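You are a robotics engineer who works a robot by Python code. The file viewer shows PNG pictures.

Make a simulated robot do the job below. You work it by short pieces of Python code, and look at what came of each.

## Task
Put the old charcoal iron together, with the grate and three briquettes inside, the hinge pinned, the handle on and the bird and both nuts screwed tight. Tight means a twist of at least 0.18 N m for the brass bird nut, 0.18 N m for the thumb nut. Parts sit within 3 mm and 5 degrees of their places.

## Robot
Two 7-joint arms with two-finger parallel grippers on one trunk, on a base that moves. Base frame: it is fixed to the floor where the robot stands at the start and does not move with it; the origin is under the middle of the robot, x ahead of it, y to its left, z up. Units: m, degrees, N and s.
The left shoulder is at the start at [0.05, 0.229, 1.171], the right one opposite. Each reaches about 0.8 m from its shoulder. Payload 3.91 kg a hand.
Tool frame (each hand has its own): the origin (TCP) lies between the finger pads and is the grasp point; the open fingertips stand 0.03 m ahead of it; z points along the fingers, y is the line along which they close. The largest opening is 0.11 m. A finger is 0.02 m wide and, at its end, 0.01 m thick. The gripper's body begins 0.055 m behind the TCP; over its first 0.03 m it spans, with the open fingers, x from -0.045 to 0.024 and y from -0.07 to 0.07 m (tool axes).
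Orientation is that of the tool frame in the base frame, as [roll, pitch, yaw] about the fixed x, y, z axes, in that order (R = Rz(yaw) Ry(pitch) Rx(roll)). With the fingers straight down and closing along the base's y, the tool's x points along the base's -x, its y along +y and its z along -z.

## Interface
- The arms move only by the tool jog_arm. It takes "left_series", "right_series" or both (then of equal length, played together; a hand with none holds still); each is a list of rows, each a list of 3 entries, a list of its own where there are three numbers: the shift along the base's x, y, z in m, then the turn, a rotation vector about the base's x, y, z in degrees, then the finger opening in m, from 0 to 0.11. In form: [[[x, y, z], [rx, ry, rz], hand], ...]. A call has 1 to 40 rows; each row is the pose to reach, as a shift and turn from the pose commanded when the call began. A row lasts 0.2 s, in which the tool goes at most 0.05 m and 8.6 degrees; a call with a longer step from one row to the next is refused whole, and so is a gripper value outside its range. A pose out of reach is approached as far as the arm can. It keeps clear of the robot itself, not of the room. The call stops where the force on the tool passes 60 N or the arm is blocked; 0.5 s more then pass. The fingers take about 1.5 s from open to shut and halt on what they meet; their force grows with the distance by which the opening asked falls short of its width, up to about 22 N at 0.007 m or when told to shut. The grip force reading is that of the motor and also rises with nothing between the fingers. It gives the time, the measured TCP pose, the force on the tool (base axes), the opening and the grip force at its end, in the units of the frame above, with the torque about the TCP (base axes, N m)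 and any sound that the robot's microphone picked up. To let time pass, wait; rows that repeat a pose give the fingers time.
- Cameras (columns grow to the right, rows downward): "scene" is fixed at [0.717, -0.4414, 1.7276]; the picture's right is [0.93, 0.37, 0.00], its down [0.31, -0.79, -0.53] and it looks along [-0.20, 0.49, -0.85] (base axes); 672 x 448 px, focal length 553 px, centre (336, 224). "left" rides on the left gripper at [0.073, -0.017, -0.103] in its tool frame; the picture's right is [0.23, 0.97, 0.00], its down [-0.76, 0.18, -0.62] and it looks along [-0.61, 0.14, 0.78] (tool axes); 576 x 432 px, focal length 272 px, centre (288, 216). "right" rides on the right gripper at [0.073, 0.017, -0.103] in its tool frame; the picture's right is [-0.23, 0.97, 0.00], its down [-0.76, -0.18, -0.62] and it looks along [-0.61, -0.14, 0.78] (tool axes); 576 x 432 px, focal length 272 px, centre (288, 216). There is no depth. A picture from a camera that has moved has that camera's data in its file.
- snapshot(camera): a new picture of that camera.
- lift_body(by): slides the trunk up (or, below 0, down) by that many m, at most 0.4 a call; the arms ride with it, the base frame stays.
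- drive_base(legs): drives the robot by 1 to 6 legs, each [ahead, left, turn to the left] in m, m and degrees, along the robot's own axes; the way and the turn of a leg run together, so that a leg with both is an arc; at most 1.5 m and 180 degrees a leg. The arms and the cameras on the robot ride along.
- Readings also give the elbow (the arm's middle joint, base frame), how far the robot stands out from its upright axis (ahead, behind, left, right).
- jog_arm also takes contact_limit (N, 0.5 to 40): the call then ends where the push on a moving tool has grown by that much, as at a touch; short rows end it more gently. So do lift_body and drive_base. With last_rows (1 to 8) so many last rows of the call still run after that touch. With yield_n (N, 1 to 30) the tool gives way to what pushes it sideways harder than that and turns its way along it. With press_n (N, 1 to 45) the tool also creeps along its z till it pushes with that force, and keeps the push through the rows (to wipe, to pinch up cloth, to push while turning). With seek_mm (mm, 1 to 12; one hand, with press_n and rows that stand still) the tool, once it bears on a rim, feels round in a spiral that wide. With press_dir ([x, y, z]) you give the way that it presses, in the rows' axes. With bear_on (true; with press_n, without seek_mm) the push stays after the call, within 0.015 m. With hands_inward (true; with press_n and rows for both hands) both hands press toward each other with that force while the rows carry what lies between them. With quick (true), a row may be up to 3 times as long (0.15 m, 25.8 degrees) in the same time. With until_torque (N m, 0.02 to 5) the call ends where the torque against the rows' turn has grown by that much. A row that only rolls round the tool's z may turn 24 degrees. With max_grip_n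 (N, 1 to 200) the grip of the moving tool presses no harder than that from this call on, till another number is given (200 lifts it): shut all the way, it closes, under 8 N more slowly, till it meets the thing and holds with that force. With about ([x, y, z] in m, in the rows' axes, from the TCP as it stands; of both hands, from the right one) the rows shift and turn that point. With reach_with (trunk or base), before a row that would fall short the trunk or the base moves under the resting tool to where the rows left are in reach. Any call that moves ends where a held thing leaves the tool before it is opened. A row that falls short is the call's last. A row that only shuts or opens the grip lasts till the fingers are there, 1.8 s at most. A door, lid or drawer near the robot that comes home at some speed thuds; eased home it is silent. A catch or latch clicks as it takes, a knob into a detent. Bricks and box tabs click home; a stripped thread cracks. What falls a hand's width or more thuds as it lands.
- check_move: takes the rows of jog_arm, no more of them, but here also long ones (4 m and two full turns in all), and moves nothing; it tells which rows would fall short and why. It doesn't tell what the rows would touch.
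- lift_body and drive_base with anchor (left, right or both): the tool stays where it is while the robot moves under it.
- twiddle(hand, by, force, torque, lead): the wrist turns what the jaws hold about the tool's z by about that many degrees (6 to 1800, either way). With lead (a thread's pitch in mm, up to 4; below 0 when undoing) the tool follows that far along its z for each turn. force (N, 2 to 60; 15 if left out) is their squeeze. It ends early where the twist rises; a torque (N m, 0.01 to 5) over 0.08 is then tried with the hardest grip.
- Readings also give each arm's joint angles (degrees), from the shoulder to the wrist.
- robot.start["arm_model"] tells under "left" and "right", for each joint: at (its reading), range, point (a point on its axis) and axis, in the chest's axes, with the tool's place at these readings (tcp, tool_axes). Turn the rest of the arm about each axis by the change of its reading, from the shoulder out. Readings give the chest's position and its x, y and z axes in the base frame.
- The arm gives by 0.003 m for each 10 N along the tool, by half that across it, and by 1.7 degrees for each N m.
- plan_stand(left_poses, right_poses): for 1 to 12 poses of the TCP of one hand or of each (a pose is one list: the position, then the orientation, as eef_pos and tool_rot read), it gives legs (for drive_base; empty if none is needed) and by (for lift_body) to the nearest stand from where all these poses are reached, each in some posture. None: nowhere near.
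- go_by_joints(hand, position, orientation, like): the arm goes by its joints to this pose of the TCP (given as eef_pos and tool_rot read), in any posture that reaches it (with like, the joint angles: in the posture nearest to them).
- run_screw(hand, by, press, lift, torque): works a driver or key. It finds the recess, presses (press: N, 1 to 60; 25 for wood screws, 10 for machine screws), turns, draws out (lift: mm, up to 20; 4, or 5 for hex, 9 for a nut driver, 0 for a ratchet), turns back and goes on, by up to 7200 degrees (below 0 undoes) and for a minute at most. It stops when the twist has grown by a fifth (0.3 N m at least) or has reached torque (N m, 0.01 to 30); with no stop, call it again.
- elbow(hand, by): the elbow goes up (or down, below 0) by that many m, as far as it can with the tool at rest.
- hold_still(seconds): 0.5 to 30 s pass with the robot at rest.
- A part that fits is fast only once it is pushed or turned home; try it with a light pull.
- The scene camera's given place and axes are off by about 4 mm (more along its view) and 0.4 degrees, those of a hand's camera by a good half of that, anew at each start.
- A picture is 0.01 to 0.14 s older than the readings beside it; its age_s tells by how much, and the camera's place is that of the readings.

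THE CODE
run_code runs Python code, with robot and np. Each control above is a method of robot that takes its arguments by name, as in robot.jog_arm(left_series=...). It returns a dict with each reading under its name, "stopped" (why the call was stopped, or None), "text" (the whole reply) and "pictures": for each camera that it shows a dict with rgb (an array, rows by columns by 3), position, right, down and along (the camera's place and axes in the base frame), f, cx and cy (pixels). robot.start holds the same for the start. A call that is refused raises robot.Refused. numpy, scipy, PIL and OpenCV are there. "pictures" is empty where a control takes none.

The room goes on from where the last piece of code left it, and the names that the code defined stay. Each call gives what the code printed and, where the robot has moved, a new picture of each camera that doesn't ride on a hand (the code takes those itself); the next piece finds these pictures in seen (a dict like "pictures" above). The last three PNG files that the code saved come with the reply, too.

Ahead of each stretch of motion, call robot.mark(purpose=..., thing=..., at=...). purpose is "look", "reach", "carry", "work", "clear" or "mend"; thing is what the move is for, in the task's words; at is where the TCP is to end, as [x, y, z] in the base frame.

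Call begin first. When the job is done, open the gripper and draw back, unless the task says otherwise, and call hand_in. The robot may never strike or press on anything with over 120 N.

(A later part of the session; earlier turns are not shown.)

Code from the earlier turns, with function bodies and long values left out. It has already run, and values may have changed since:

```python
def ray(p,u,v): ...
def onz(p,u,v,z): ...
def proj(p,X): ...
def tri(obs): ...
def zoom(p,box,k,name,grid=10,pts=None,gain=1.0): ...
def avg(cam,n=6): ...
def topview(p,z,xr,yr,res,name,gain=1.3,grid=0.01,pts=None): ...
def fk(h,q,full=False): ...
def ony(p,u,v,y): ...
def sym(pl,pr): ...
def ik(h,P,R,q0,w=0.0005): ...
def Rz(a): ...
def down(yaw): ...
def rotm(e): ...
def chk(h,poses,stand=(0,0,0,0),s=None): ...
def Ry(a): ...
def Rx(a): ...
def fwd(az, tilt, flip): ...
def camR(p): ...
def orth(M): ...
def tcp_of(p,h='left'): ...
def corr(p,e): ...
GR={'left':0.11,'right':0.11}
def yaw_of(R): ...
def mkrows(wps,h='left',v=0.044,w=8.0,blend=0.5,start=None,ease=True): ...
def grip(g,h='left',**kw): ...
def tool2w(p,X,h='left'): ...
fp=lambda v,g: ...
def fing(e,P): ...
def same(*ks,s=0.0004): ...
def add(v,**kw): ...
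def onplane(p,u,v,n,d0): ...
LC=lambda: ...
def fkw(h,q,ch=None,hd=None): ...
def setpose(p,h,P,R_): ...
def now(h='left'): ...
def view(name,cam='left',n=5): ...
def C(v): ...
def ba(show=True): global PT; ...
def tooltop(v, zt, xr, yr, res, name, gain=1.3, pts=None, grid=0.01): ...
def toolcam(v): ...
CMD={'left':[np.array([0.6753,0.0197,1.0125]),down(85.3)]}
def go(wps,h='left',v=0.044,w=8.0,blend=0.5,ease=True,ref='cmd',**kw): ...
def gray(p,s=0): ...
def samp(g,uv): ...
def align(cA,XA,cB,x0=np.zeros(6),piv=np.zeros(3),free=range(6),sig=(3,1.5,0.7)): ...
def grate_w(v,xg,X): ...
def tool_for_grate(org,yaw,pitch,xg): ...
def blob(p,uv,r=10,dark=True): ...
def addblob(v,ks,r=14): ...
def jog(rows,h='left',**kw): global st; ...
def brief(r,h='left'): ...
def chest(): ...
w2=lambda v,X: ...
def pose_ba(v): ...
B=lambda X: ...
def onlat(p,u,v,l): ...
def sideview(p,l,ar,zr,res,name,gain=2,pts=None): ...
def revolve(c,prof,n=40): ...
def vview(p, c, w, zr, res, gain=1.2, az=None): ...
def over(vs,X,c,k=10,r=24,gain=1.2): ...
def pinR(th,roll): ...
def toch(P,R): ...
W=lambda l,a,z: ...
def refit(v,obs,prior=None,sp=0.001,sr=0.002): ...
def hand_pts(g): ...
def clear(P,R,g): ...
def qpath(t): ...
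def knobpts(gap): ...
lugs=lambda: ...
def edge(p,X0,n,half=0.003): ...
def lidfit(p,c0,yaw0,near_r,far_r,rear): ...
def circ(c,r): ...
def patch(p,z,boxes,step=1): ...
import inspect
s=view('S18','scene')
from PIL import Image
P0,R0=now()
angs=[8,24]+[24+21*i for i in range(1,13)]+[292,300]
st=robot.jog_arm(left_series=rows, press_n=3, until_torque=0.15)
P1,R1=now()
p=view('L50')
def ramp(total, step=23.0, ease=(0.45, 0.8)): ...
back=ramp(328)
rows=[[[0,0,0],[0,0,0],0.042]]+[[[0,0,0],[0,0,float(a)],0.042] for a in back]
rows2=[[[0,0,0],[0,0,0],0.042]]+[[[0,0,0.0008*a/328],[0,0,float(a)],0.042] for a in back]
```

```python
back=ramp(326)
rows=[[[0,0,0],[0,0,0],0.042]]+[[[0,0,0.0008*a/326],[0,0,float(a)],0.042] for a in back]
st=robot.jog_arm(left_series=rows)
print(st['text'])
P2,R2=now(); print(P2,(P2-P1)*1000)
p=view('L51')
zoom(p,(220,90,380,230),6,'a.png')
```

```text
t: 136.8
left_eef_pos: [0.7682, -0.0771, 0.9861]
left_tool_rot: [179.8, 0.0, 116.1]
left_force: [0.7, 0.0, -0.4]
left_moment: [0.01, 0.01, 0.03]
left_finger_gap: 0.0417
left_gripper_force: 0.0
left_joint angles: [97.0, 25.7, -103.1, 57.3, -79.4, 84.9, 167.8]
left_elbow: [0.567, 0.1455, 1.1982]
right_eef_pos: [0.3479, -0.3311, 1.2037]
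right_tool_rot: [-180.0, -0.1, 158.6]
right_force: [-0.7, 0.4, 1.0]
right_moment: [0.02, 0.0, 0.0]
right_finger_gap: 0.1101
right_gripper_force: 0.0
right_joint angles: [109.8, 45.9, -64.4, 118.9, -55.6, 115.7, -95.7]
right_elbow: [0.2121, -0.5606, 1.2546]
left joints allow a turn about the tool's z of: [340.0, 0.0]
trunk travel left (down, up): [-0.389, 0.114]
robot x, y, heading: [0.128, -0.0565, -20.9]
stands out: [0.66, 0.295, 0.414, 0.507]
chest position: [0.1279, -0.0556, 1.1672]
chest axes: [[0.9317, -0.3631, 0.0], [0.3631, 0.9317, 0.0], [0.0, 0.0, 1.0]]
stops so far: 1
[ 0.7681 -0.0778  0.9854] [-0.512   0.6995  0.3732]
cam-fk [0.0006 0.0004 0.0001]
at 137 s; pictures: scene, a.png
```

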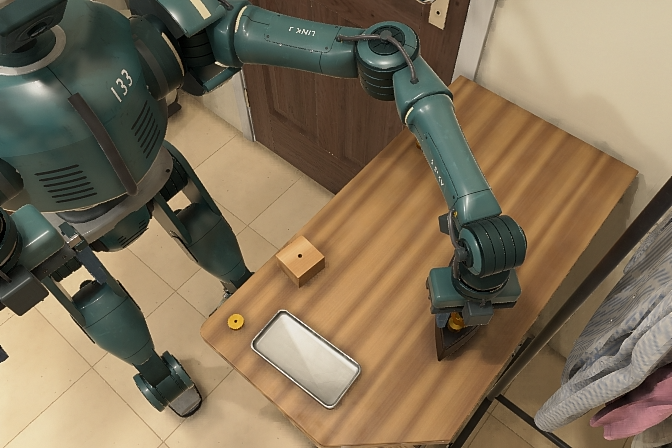

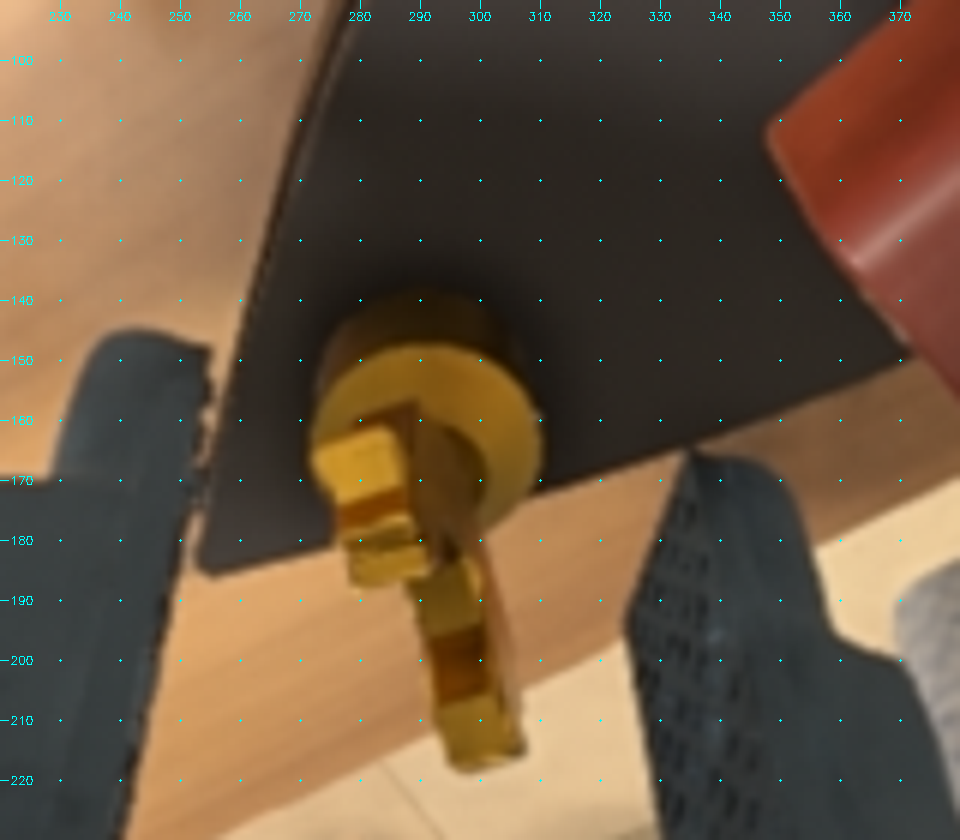

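```python
def rep(tag):
    P,R=now()
    print(tag,'t',st['t'],'FK',np.round(P,4),'eef',st['left_eef_pos'],'rot',st['left_tool_rot'],'F',st['left_force'],'M',st['left_moment'],'gap',st['left_finger_gap'],'j7',st['left_joint angles'][6],'stop',st['stopped'], [l for l in st['text'].split('\n') if 'sound' in l or 'heard' in l or 'click' in l or 'crack' in l])
    return P
print(list(st.keys()))
st=robot.jog_arm(left_series=[[[0,0,0],[0,0,0],0.0]])
Pa=rep('shut')
if st['left_finger_gap']<0.008:
    st=robot.jog_arm(left_series=[[[0,0,0],[0,0,float(a)],0.0] for a in ramp(-330)], press_n=3, until_torque=0.12)
    Pb=rep('stroke'); print((Pb-Pa)*1000)
p=view('L52')
zoom(p,(220,90,380,230),6,'a.png')
```

```text
['stopped', 'text', 't', 'left_eef_pos', 'left_tool_rot', 'left_force', 'left_moment', 'left_finger_gap', 'left_gripper_force', 'left_joint angles', 'left_elbow', 'right_eef_pos', 'right_tool_rot', 'right_force', 'right_moment', 'right_finger_gap', 'right_gripper_force', 'right_joint angles', 'right_elbow', "left joints allow a turn about the tool's z of", 'trunk travel left (down, up)', 'robot x, y, heading', 'stands out', 'chest position', 'chest axes', 'stops so far', 'pictures']
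shut t 137.7 FK [ 0.7685 -0.0768  0.9847] eef [0.7682, -0.0772, 0.9859] rot [179.9, -0.1, 116.0] F [0.0, -0.7, 0.4] M [-0.01, 0.05, 0.0] gap 0.0069 j7 167.7 stop None []
stroke t 141.7 FK [ 0.7688 -0.0779  0.9834] eef [0.7679, -0.0782, 0.9847] rot [-179.9, 0.0, 145.9] F [-3.3, 0.0, 3.9] M [0.0, 0.06, 0.04] gap 0.0068 j7 -162.1 stop None []
[ 0.2585 -1.0391 -1.2636]
cam-fk [0.0003 0.001  0.0017]
at 142 s; pictures: scene, a.png
```

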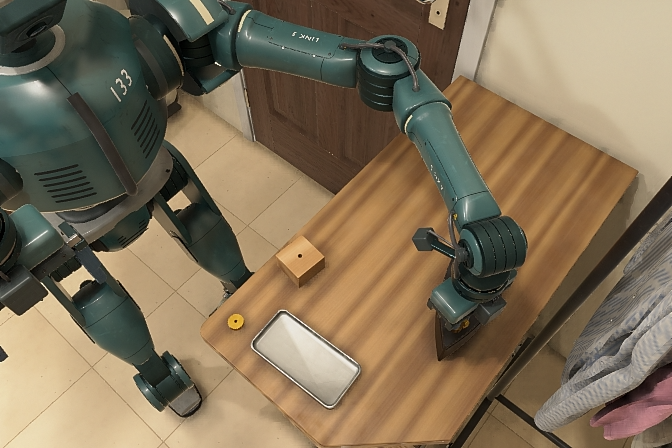

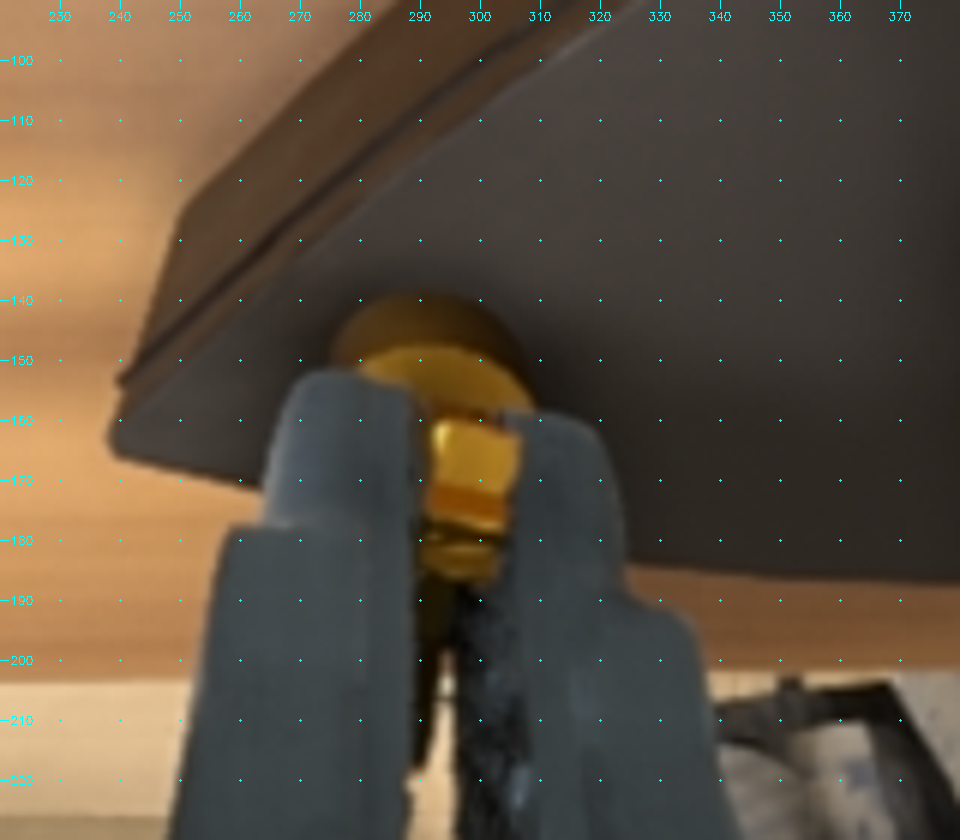

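```python
s2=view('S19','scene')
a=np.clip(s['rgb'],0,255).astype(np.uint8)[290:380,410:520]; b=np.clip(s2['rgb'],0,255).astype(np.uint8)[290:380,410:520]
Image.fromarray(np.hstack([a,b])).resize((1320,540),Image.BICUBIC).save('b.png')
def bird_cycle(corr=(0,0,0.0008), ang=328, tq=0.12, step=23.0):
    global st
    back=ramp(ang); corr=np.array(corr)
    rows=[[[0,0,0],[0,0,0],0.042]]+[[list(corr*a/ang),[0,0,float(a)],0.042] for a in back]+[[list(corr),[0,0,float(ang)],0.0]]
    st=robot.jog_arm(left_series=rows)
    Pa=rep('shut')
    if st['left_finger_gap']<0.008 and not st['stopped']:
        st=robot.jog_arm(left_series=[[[0,0,0],[0,0,float(a)],0.0] for a in ramp(-ang,step)], press_n=3, until_torque=tq)
        Pb=rep('stroke'); print((Pb-Pa)*1000)
bird_cycle((0.0003,-0.0006,0.0008))
p=view('L53')
zoom(p,(220,90,380,230),6,'a.png')
```

```text
shut t 147.2 FK [ 0.7689 -0.0777  0.9838] eef [0.7682, -0.0776, 0.9841] rot [179.9, 0.2, 114.3] F [-0.4, -0.4, 0.5] M [0.02, 0.02, -0.02] gap 0.0069 j7 166.2 stop None []
stroke t 151.1 FK [ 0.7686 -0.0778  0.9827] eef [0.769, -0.0773, 0.9824] rot [179.9, 0.2, 146.2] F [0.9, 0.0, 2.8] M [0.01, 0.02, 0.04] gap 0.0068 j7 -161.8 stop None []
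[-0.3093 -0.1145 -1.11  ]
cam-fk [ 0.001   0.0001 -0.0011]
at 151 s; pictures: scene, b.png, a.png
```

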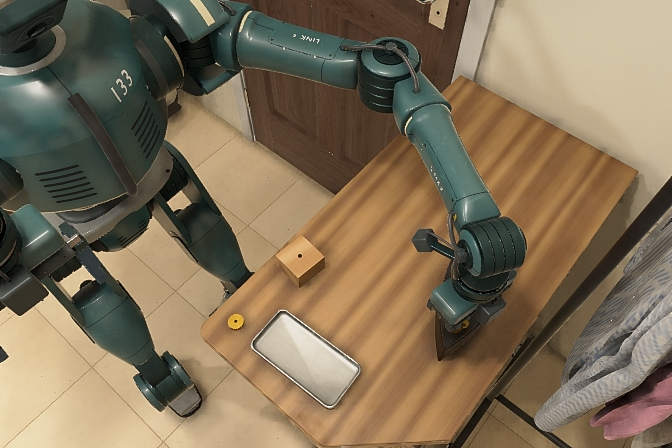

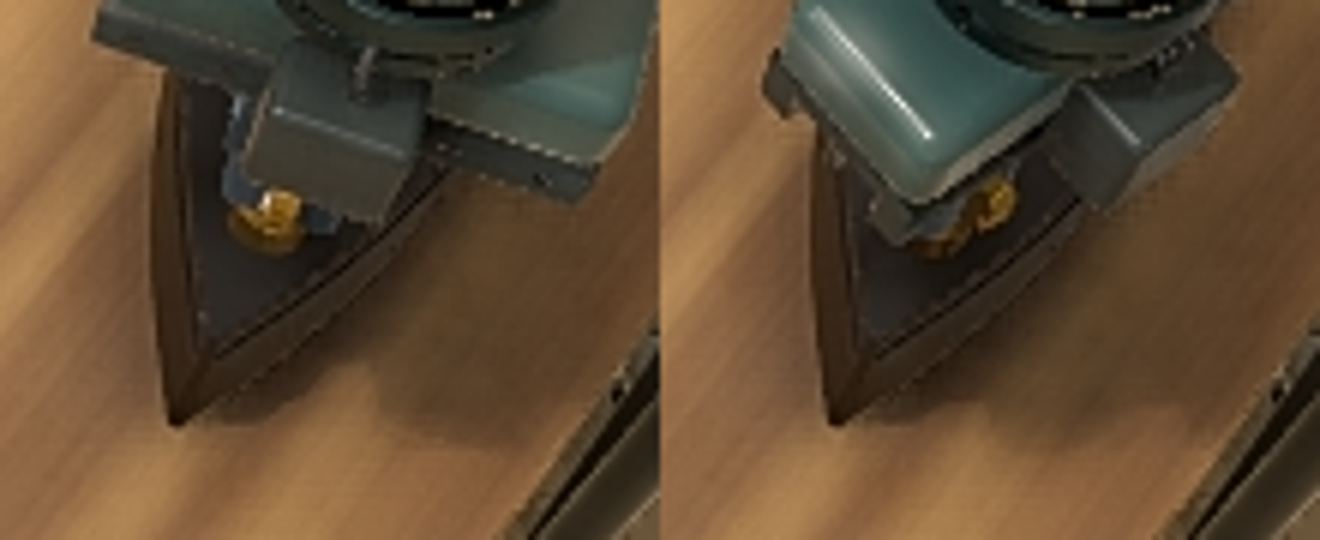

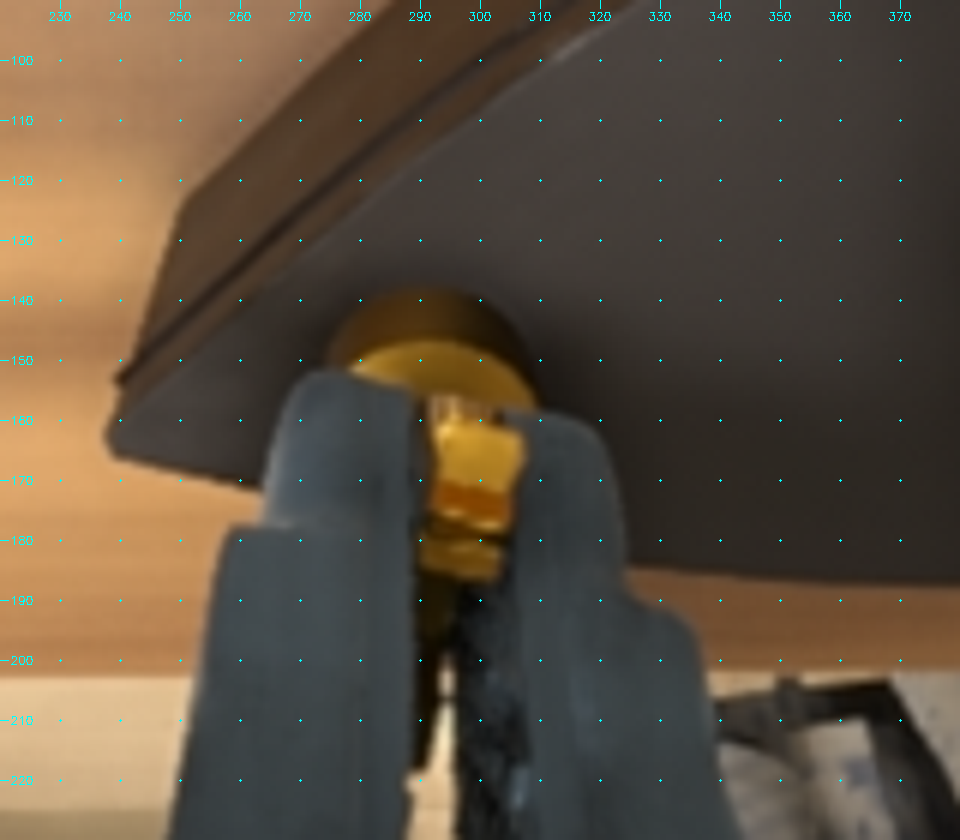

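```python
bird_cycle((0.0,-0.0002,0.0009),step=18)
p=view('L54')
zoom(p,(220,90,380,230),6,'a.png')
```

```text
shut t 156.3 FK [ 0.7685 -0.078   0.9811] eef [0.7684, -0.0784, 0.981] rot [-179.9, 0.2, 114.3] F [0.1, 1.7, -0.5] M [-0.01, 0.01, -0.05] gap 0.0069 j7 166.3 stop None []
stroke t 160.7 FK [ 0.7689 -0.0779  0.9796] eef [0.7704, -0.0776, 0.9812] rot [-180.0, 0.1, 146.1] F [-0.2, -0.1, 4.2] M [0.03, 0.04, -0.01] gap 0.0068 j7 -162.1 stop None []
[ 0.3285  0.1237 -1.4435]
cam-fk [0.0014 0.0002 0.0007]
at 161 s; pictures: scene, a.png
```

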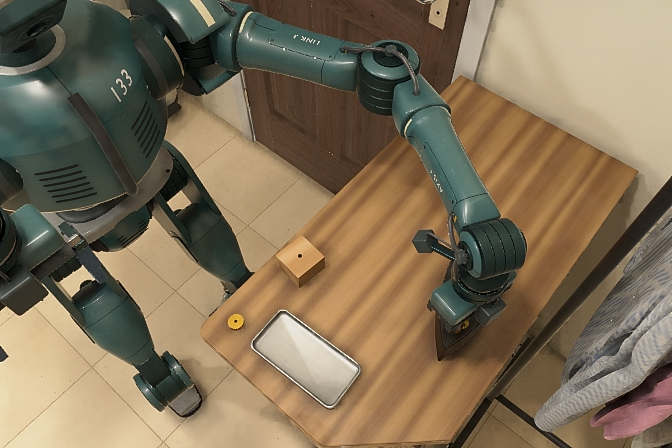

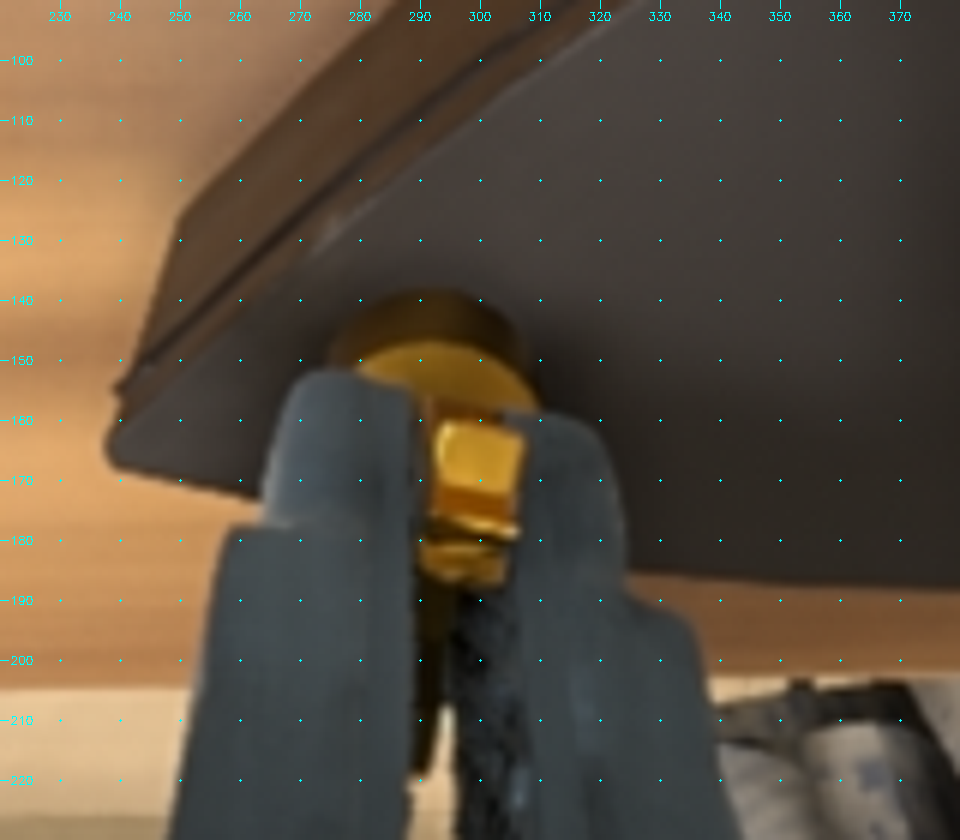

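```python
bird_cycle((0.0,0.0001,0.0013),step=12)
print(st['text'])
p=view('L55')
zoom(p,(220,90,380,230),6,'a.png')
```

```text
shut t 165.9 FK [ 0.7686 -0.0791  0.9806] eef [0.7704, -0.078, 0.9808] rot [-180.0, 0.2, 114.3] F [1.3, 0.2, -0.4] M [0.01, 0.01, 0.0] gap 0.0069 j7 166.2 stop None []
stroke t 167.4 FK [ 0.7686 -0.0781  0.9795] eef [0.77, -0.0781, 0.9807] rot [179.8, 0.0, 82.0] F [0.3, -0.5, 0.6] M [-0.01, 0.0, -0.11] gap 0.0069 j7 134.1 stop stopped in row 5 (left hand): the torque grew by the amount asked; the commanded pose is now the measured one []
[ 0.0072  0.9986 -1.1211]
t: 167.4
left_eef_pos: [0.77, -0.0781, 0.9807]
left_tool_rot: [179.8, 0.0, 82.0]
left_force: [0.3, -0.5, 0.6]
left_moment: [-0.01, 0.0, -0.11]
left_finger_gap: 0.0069
left_gripper_force: 22.1
left_joint angles: [89.4, 26.1, -88.2, 56.8, -91.3, 91.0, 134.1]
left_elbow: [0.5671, 0.1451, 1.1655]
right_eef_pos: [0.3484, -0.3308, 1.2038]
right_tool_rot: [-180.0, -0.1, 158.6]
right_force: [0.2, 0.7, 0.1]
right_moment: [-0.03, 0.0, -0.02]
right_finger_gap: 0.1101
right_gripper_force: 0.0
right_joint angles: [110.5, 46.1, -65.2, 118.9, -55.5, 115.3, -96.0]
right_elbow: [0.2115, -0.562, 1.2548]
left joints allow a turn about the tool's z of: [300.0, -30.0]
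trunk travel left (down, up): [-0.387, 0.116]
robot x, y, heading: [0.1281, -0.0565, -20.9]
stands out: [0.665, 0.295, 0.409, 0.508]
chest position: [0.1284, -0.0563, 1.1672]
chest axes: [[0.9317, -0.3632, -0.0001], [0.3632, 0.9317, 0.0], [0.0001, 0.0, 1.0]]
stops so far: 1
stopped in row 5 (left hand): the torque grew by the amount asked; the commanded pose is now the measured one
cam-fk [ 0.0008 -0.0003  0.0008]
at 167 s; pictures: scene, a.png
```

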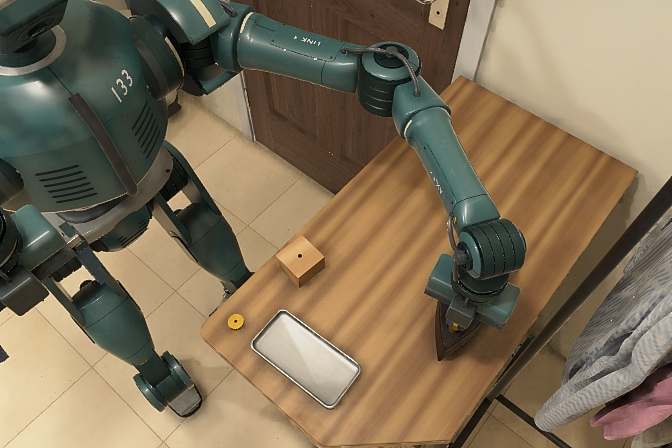

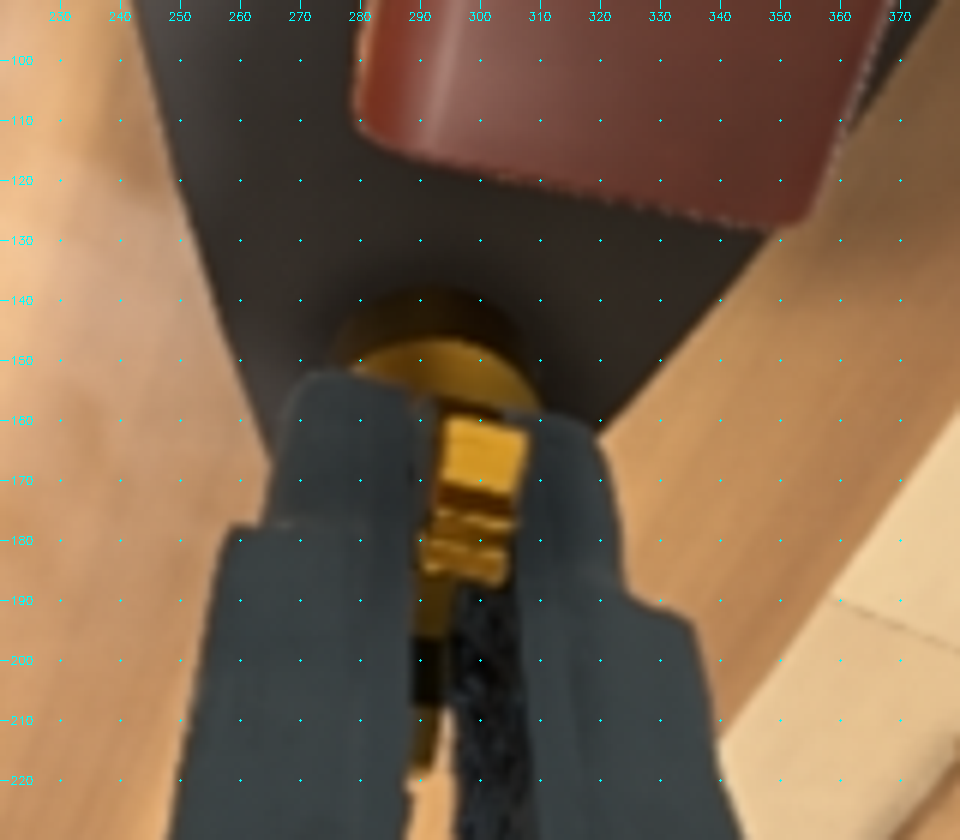

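```python
rows=[[[0,0,0],[0,0,-a],0.0] for a in (3,6,9,12,12,12)]
st=robot.jog_arm(left_series=rows, until_torque=0.45)
rep('tight'); print(st['text'].split('\n')[-3:])
```

```text
tight t 169.5 FK [ 0.7685 -0.0791  0.98  ] eef [0.7699, -0.0781, 0.9807] rot [-179.9, 0.1, 70.9] F [-2.3, -0.1, -0.3] M [-0.02, 0.0, 0.26] gap 0.0069 j7 122.6 stop None []
['chest position: [0.1281, -0.0563, 1.1673]', 'chest axes: [[0.9317, -0.3631, 0.0003], [0.3631, 0.9317, 0.0001], [-0.0003, 0.0, 1.0]]', 'stops so far: 1']
at 170 s; pictures: scene
```

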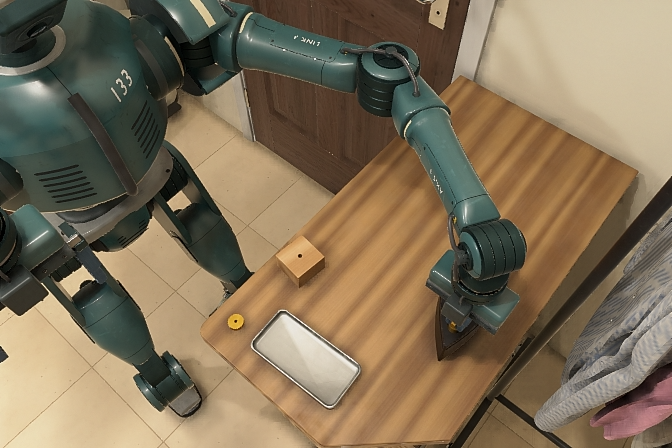

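```python
rows=[[[0,0,0],[0,0,-a],0.0] for a in (2,4,4,4)]
st=robot.jog_arm(left_series=rows)
rep('tight')
p=view('L56')
zoom(p,(220,90,380,230),6,'a.png')
Image.fromarray(np.clip(p['rgb'],0,255).astype(np.uint8)).resize((1152,864)).save('b.png')
s=view('S20','scene')
zoom(s,(215,302,255,342),20,'c.png')
```

```text
tight t 170.4 FK [ 0.7689 -0.0787  0.98  ] eef [0.7699, -0.0781, 0.9807] rot [-179.8, 0.1, 67.0] F [-3.4, 0.1, 0.1] M [-0.08, 0.04, 0.34] gap 0.0069 j7 118.8 stop None []
cam-fk [-0.0012 -0.0008  0.0002]
at 170 s; pictures: scene, a.png, b.png, c.png
```

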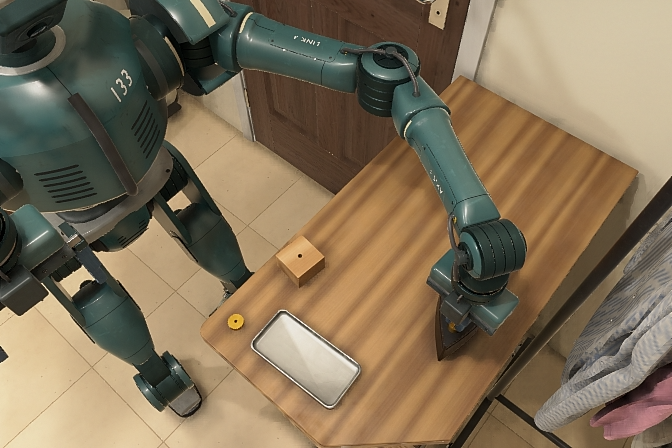

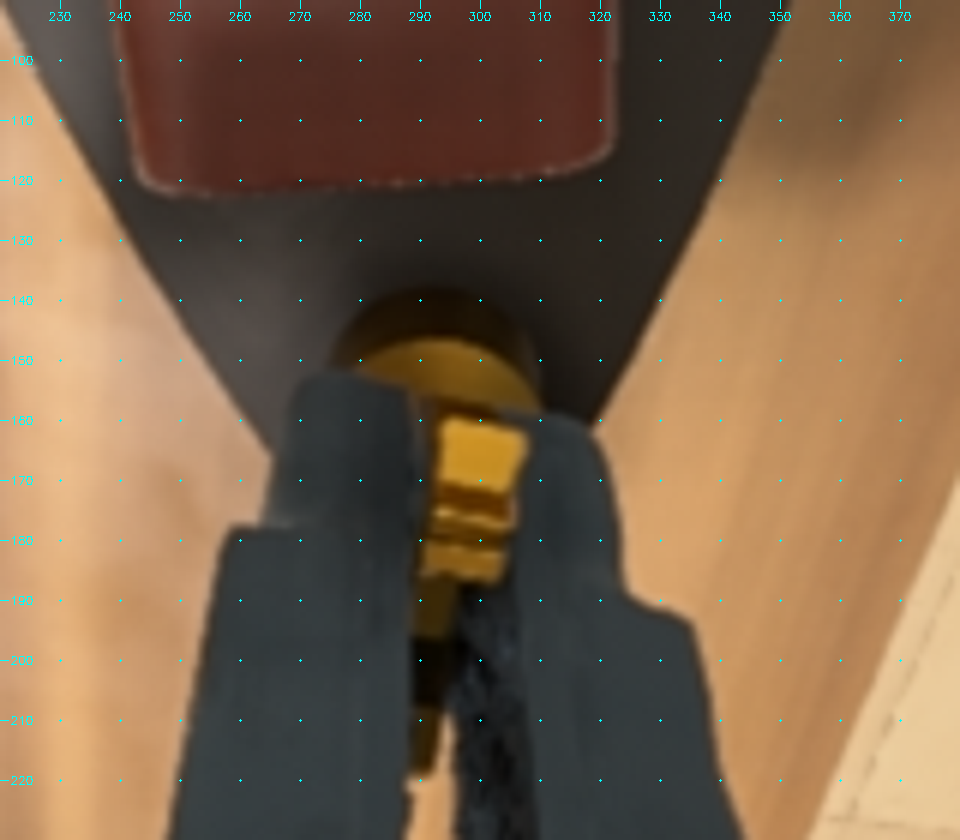

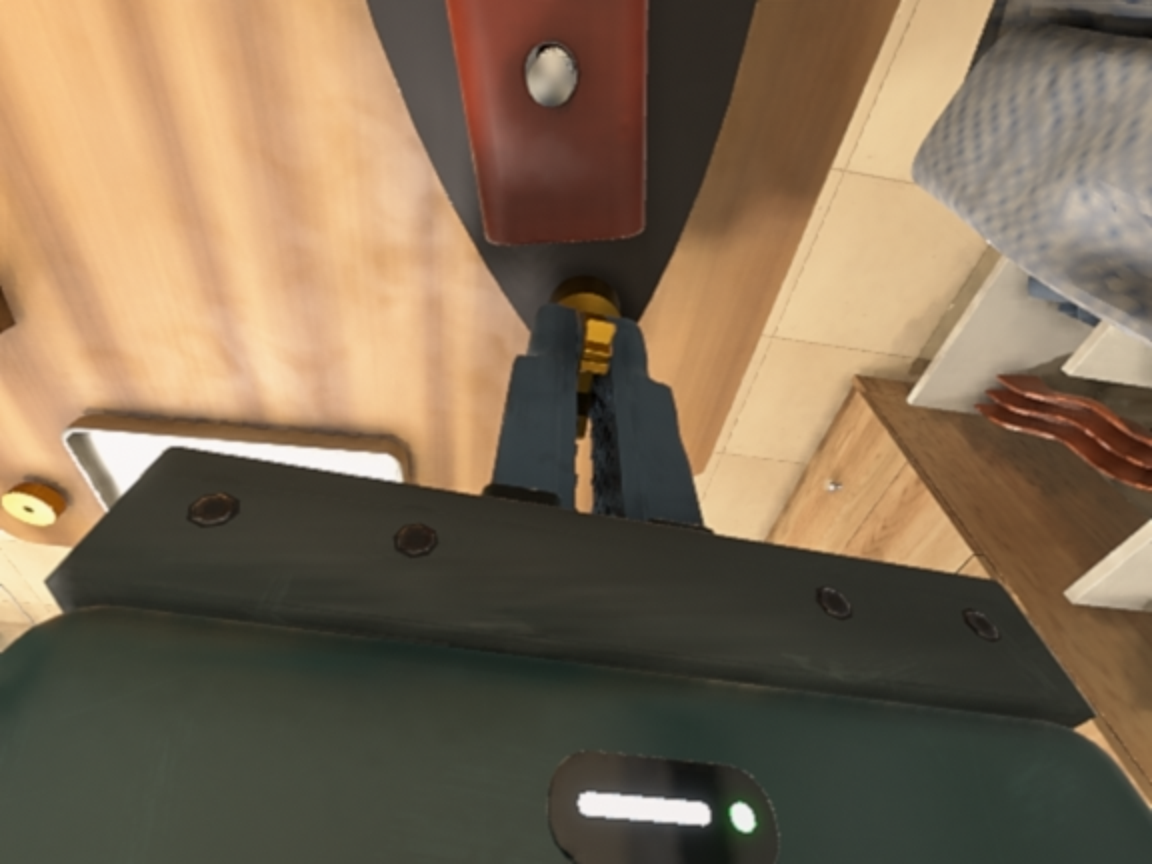

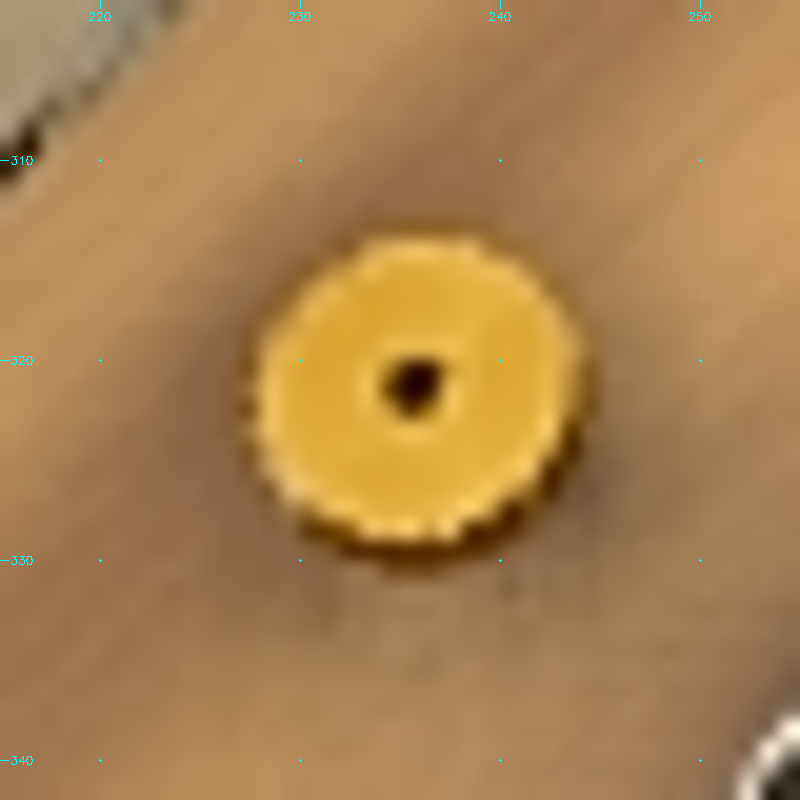

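```python
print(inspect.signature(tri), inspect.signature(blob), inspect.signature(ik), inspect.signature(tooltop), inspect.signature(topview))
u1=blob(s,(235.6,321.3),3); u2=blob(p,(13.5,254),3)
print(u1,u2)
try:
    print(tri([(s,u1),(p,u2)]))
except Exception as e:
    print(e)
    print(tri(s,u1,p,u2))
print(onz(s,u1[0],u1[1],0.873))
CMD['left']=list(now()); GR['left']=0
Pn,Rn=now(); print(Pn, np.degrees(np.arctan2(-Rn[1,0],-Rn[0,0])))
for yaw in (247,220,200):
    rows=mkrows([(Pn+[0,0,0.055],Rn,0.05),(np.array([0.4359,-0.1738,0.975]),down(yaw),0.05),(np.array([0.4359,-0.1738,0.893]),down(yaw),0.05)])
    rr=rows[0] if isinstance(rows,tuple) else rows
    print(yaw,len(rr),robot.check_move(left_series=rr)['text'])
```

```text
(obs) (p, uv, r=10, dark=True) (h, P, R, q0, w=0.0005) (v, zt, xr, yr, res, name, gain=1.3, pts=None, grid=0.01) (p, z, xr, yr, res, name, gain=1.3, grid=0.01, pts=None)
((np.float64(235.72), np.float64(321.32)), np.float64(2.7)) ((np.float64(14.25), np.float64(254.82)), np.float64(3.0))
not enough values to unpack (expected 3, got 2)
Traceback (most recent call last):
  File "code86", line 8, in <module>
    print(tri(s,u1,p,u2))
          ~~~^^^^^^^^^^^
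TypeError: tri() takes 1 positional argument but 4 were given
at 170 s; pictures: none, as the robot has not moved
```

```python
print(tri([(s,*u1[0]),(p,*u2[0])]))
print(onz(s,*u1[0],0.873))
CMD['left']=list(now()); GR['left']=0
Pn,Rn=now(); print(Pn, np.degrees(np.arctan2(-Rn[1,0],-Rn[0,0])))
for yaw in (247,220,200):
    rows=mkrows([(Pn+[0,0,0.055],Rn,0.05),(np.array([0.4359,-0.1738,0.975]),down(yaw),0.05),(np.array([0.4359,-0.1738,0.893]),down(yaw),0.05)])
    rr=rows[0] if isinstance(rows,tuple) else rows
    print(yaw,len(rr),robot.check_move(left_series=rr)['text'])
    try:
        print(ik('left',np.array([0.4359,-0.1738,0.893]),down(yaw),np.array(st['left_joint angles'])))
    except Exception as e: print(e)
```

```text
(array([ 0.4359, -0.1739,  0.8725]), [[0.1, 0.2], [-0.4, -0.0]])
[ 0.4358 -0.1737  0.873 ]
[ 0.7689 -0.0787  0.98  ] -112.97604000233206
247 15 every row is in reach
(array([158.4288, -16.1882, -62.8018,   7.4906, -82.8258,  25.0856,
       121.9345]), np.float64(0.26729131979507226), np.float64(126.69543944974266))
220 15 every row is in reach
(array([ 157.2399,  -17.082 ,  -40.5469,    7.4904, -105.1711,   26.5611,
         94.7541]), np.float64(0.26728326617742143), np.float64(126.70680702171815))
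200 15 every row is in reach
(array([158.0874, -16.3717, -57.0986,   7.4933, -88.6557,  25.4515,
        75.0749]), np.float64(0.2672852696866763), np.float64(126.71069838098958))
at 170 s; pictures: scene
```

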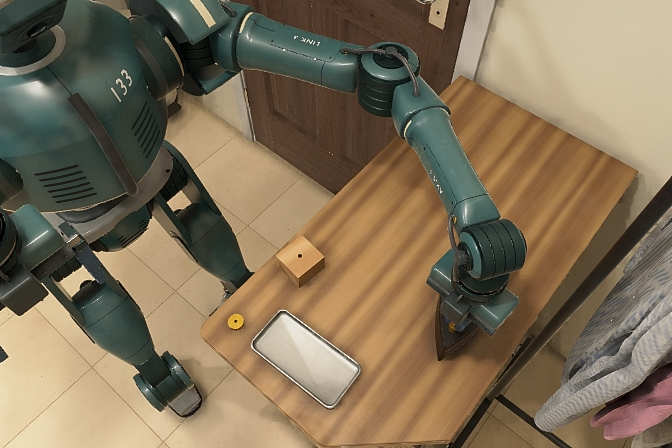

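```python
robot.mark(purpose="clear", thing="brass bird nut", at=[0.769,-0.079,1.035])
grip(0.044)
CMD['left']=list(now()); GR['left']=0.044
Pn,Rn=now()
NR=np.array([0.4359,-0.1739,0.8925])
robot.mark(purpose="reach", thing="thumb nut", at=[float(x) for x in NR])
go([(Pn+[0,0,0.06],Rn,0.044),(np.array([0.47,-0.164,0.985]),down(237),0.05),(NR+[0,0,0.03],down(235),0.05)])
p=view('L57'); s=view('S21','scene')
Image.fromarray(np.clip(p['rgb'],0,255).astype(np.uint8)).resize((1152,864)).save('b.png')
zoom(s,(420,240,560,380),7,'c.png')
print(now())
```

```text
track err mm [ 0.6  1.  -0. ] [ 0.08  0.07 -0.5 ]
  t 171.4 tcp [ 0.7694 -0.0778  0.98  ] yaw -113.5 z [-0.0039  0.0002 -1.    ] | read [0.7708, -0.0777, 0.9807] F [0.5, -0.3, 0.0] M [0.0, 0.03, 0.02] gap 0.0434 gf 0.2 q [89.4, 25.9, -88.1, 56.2, -91.2, 91.2, 118.1]
   CHEST [0.1283, -0.0563, 1.1673]
track err mm [-2.4 -0.5  1.1] [-0.19 -0.2  -0.2 ]
  t 174.3 tcp [ 0.4334 -0.1744  0.9236] yaw -125.2 z [ 0.0035 -0.0033 -1.    ] | read [0.4342, -0.1739, 0.9239] F [0.2, -0.1, 0.3] M [0.0, 0.01, 0.02] gap 0.0494 gf 0.0 q [74.1, 16.8, -85.4, 114.6, -104.2, 96.1, 172.5]
   CHEST [0.1283, -0.0564, 1.1675]
cam-fk [ 0.0032  0.0003 -0.    ]
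(array([ 0.4334, -0.1744,  0.9236]), array([[ 0.5764,  0.8172,  0.0035],
       [ 0.8172, -0.5764, -0.0033],
       [-0.0006,  0.0048, -1.    ]]))
at 174 s; pictures: scene, b.png, c.png
```

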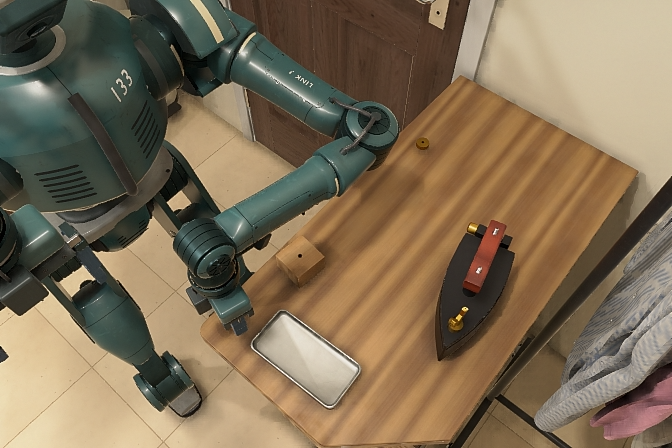

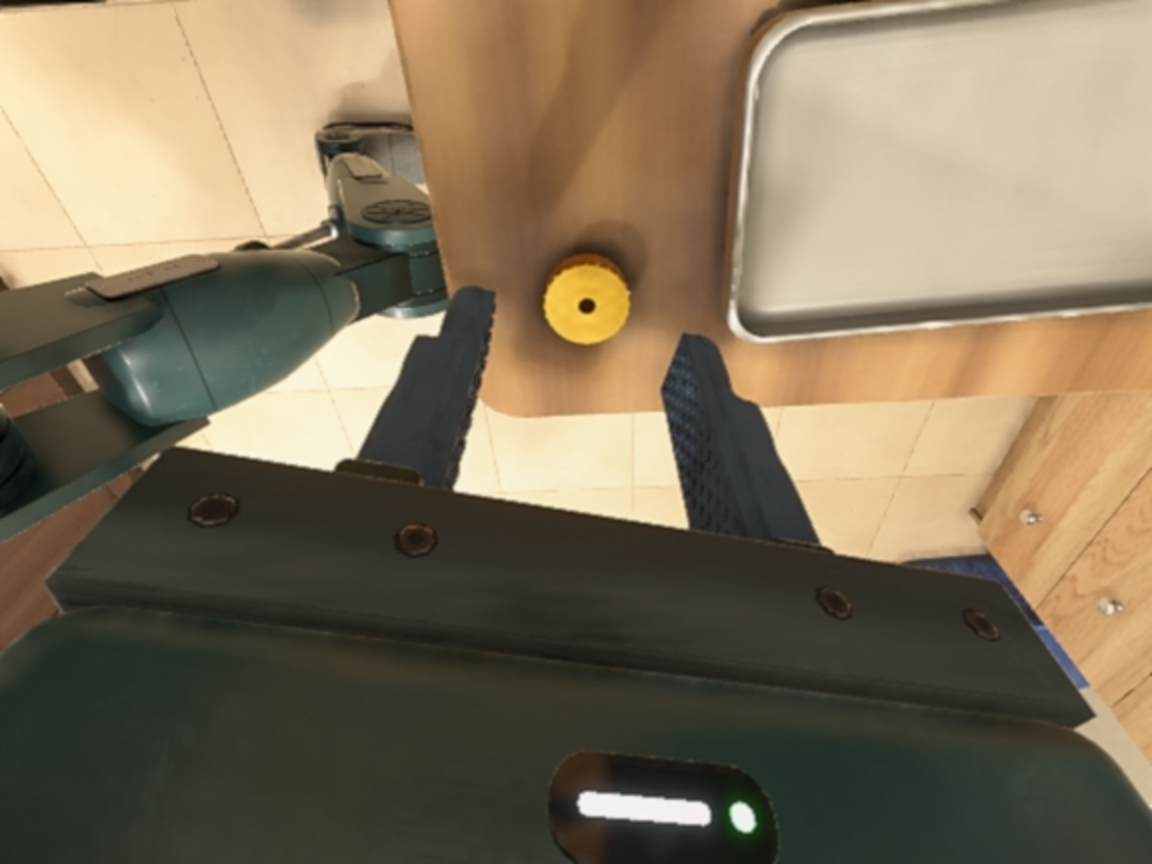

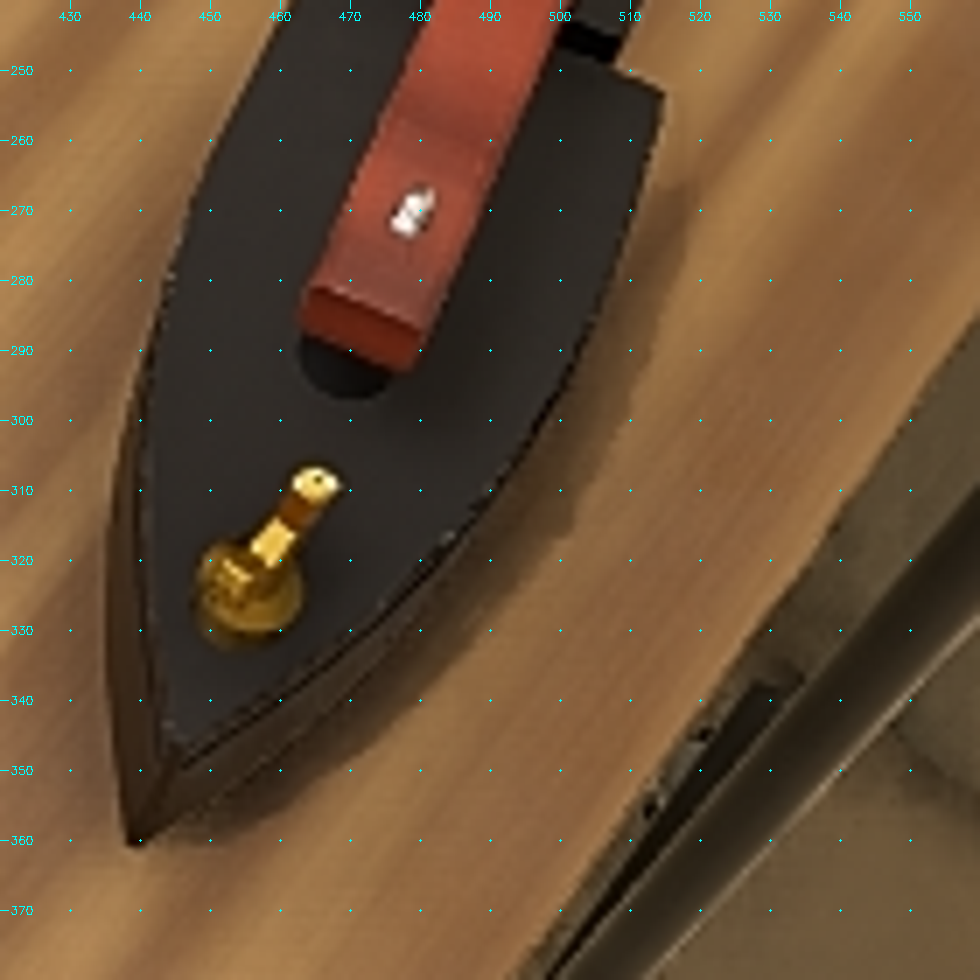

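```python
tc=toolcam('L57')
print({k:(np.round(v,4) if k!='rgb' else None) for k,v in tc.items() if k in ('position','right','down','along','f','cx','cy')})
uv,r=blob(p,(293,152.5),7); print(uv,r)
snap=robot.snapshot(camera='left'); print(snap['text'][:400])
Pn,Rn=now()
for zt in (0.049,0.050,0.051,0.052):
    try:
        print(zt,onz(tc,*uv,-zt)*1000)
    except Exception as e: print(e)
print(onz(p,*uv,0.8725), tri([(C('S20'),*u1[0]),(p,*uv),(C('L56'),*u2[0])]))
zoom(p,(260,115,330,185),14,'a.png')
```

```text
{'position': array([-0.0724, -0.0185,  0.1032]), 'right': array([-0.2269,  0.9739, -0.0032]), 'down': array([0.7614, 0.1794, 0.6229]), 'along': array([ 0.6072,  0.1389, -0.7823]), 'f': np.float64(271.9), 'cx': np.float64(288.0), 'cy': np.float64(216.0)}
(np.float64(293.55), np.float64(153.07)) 7.8
taken
0.049 [ -2.346    0.7688 -49.    ]
0.05 [ -1.8858   0.8953 -50.    ]
0.051 [ -1.4256   1.0218 -51.    ]
0.052 [ -0.9654   1.1483 -52.    ]
[ 0.4353 -0.1741  0.8725] (array([ 0.4356, -0.174 ,  0.8724]), [[-0.1, 0.2], [0.4, -0.4], [-0.5, -0.0]])
at 174 s; pictures: a.png
```

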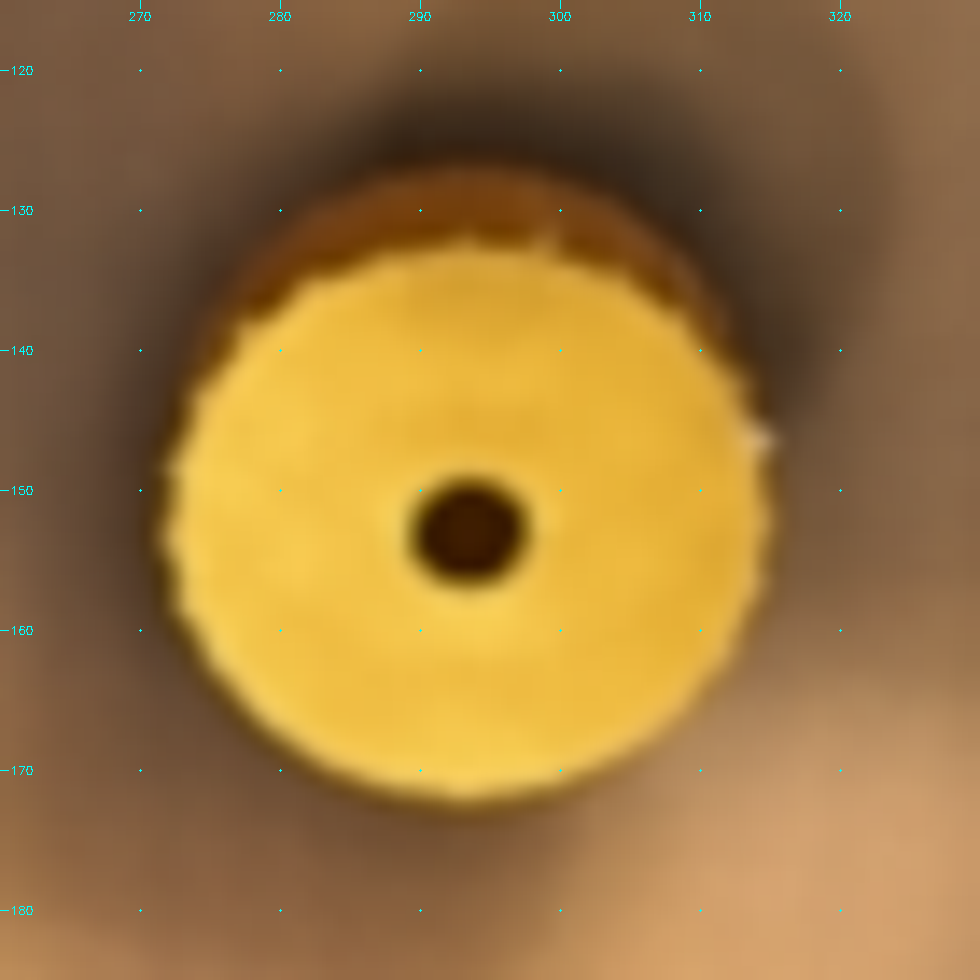

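```python
NR=np.array([0.4356,-0.1740,0.8928])
go([(NR,down(226),0.038)],v=0.012)
p=view('L58'); tc=toolcam('L58')
Pn,Rn=now()
uv,r=blob(p,proj(p,np.array([0.4354,-0.174,0.8724])),8); print(uv,r)
print(onz(tc,*uv,0.8724-Pn[2])*1000)
zoom(p,(240,130,360,230),8,'a.png')
```

```text
track err mm [-1.7 -1.1  0.3] [-0.06 -0.23 -0.44]
  t 175.7 tcp [ 0.4339 -0.1751  0.8931] yaw -134.4 z [ 0.0039 -0.001  -1.    ] | read [0.4346, -0.1759, 0.893] F [-0.2, -0.2, 0.1] M [0.0, -0.02, 0.0] gap 0.0372 gf 0.1 q [72.2, 16.9, -89.1, 113.0, -107.6, 92.7, 162.4]
   CHEST [0.1283, -0.0563, 1.1674]
cam-fk [ 0.0022 -0.0013 -0.0007]
(np.float64(293.08), np.float64(177.93)) 8.9
[ -1.632    0.3205 -20.7427]
at 176 s; pictures: scene, a.png
```

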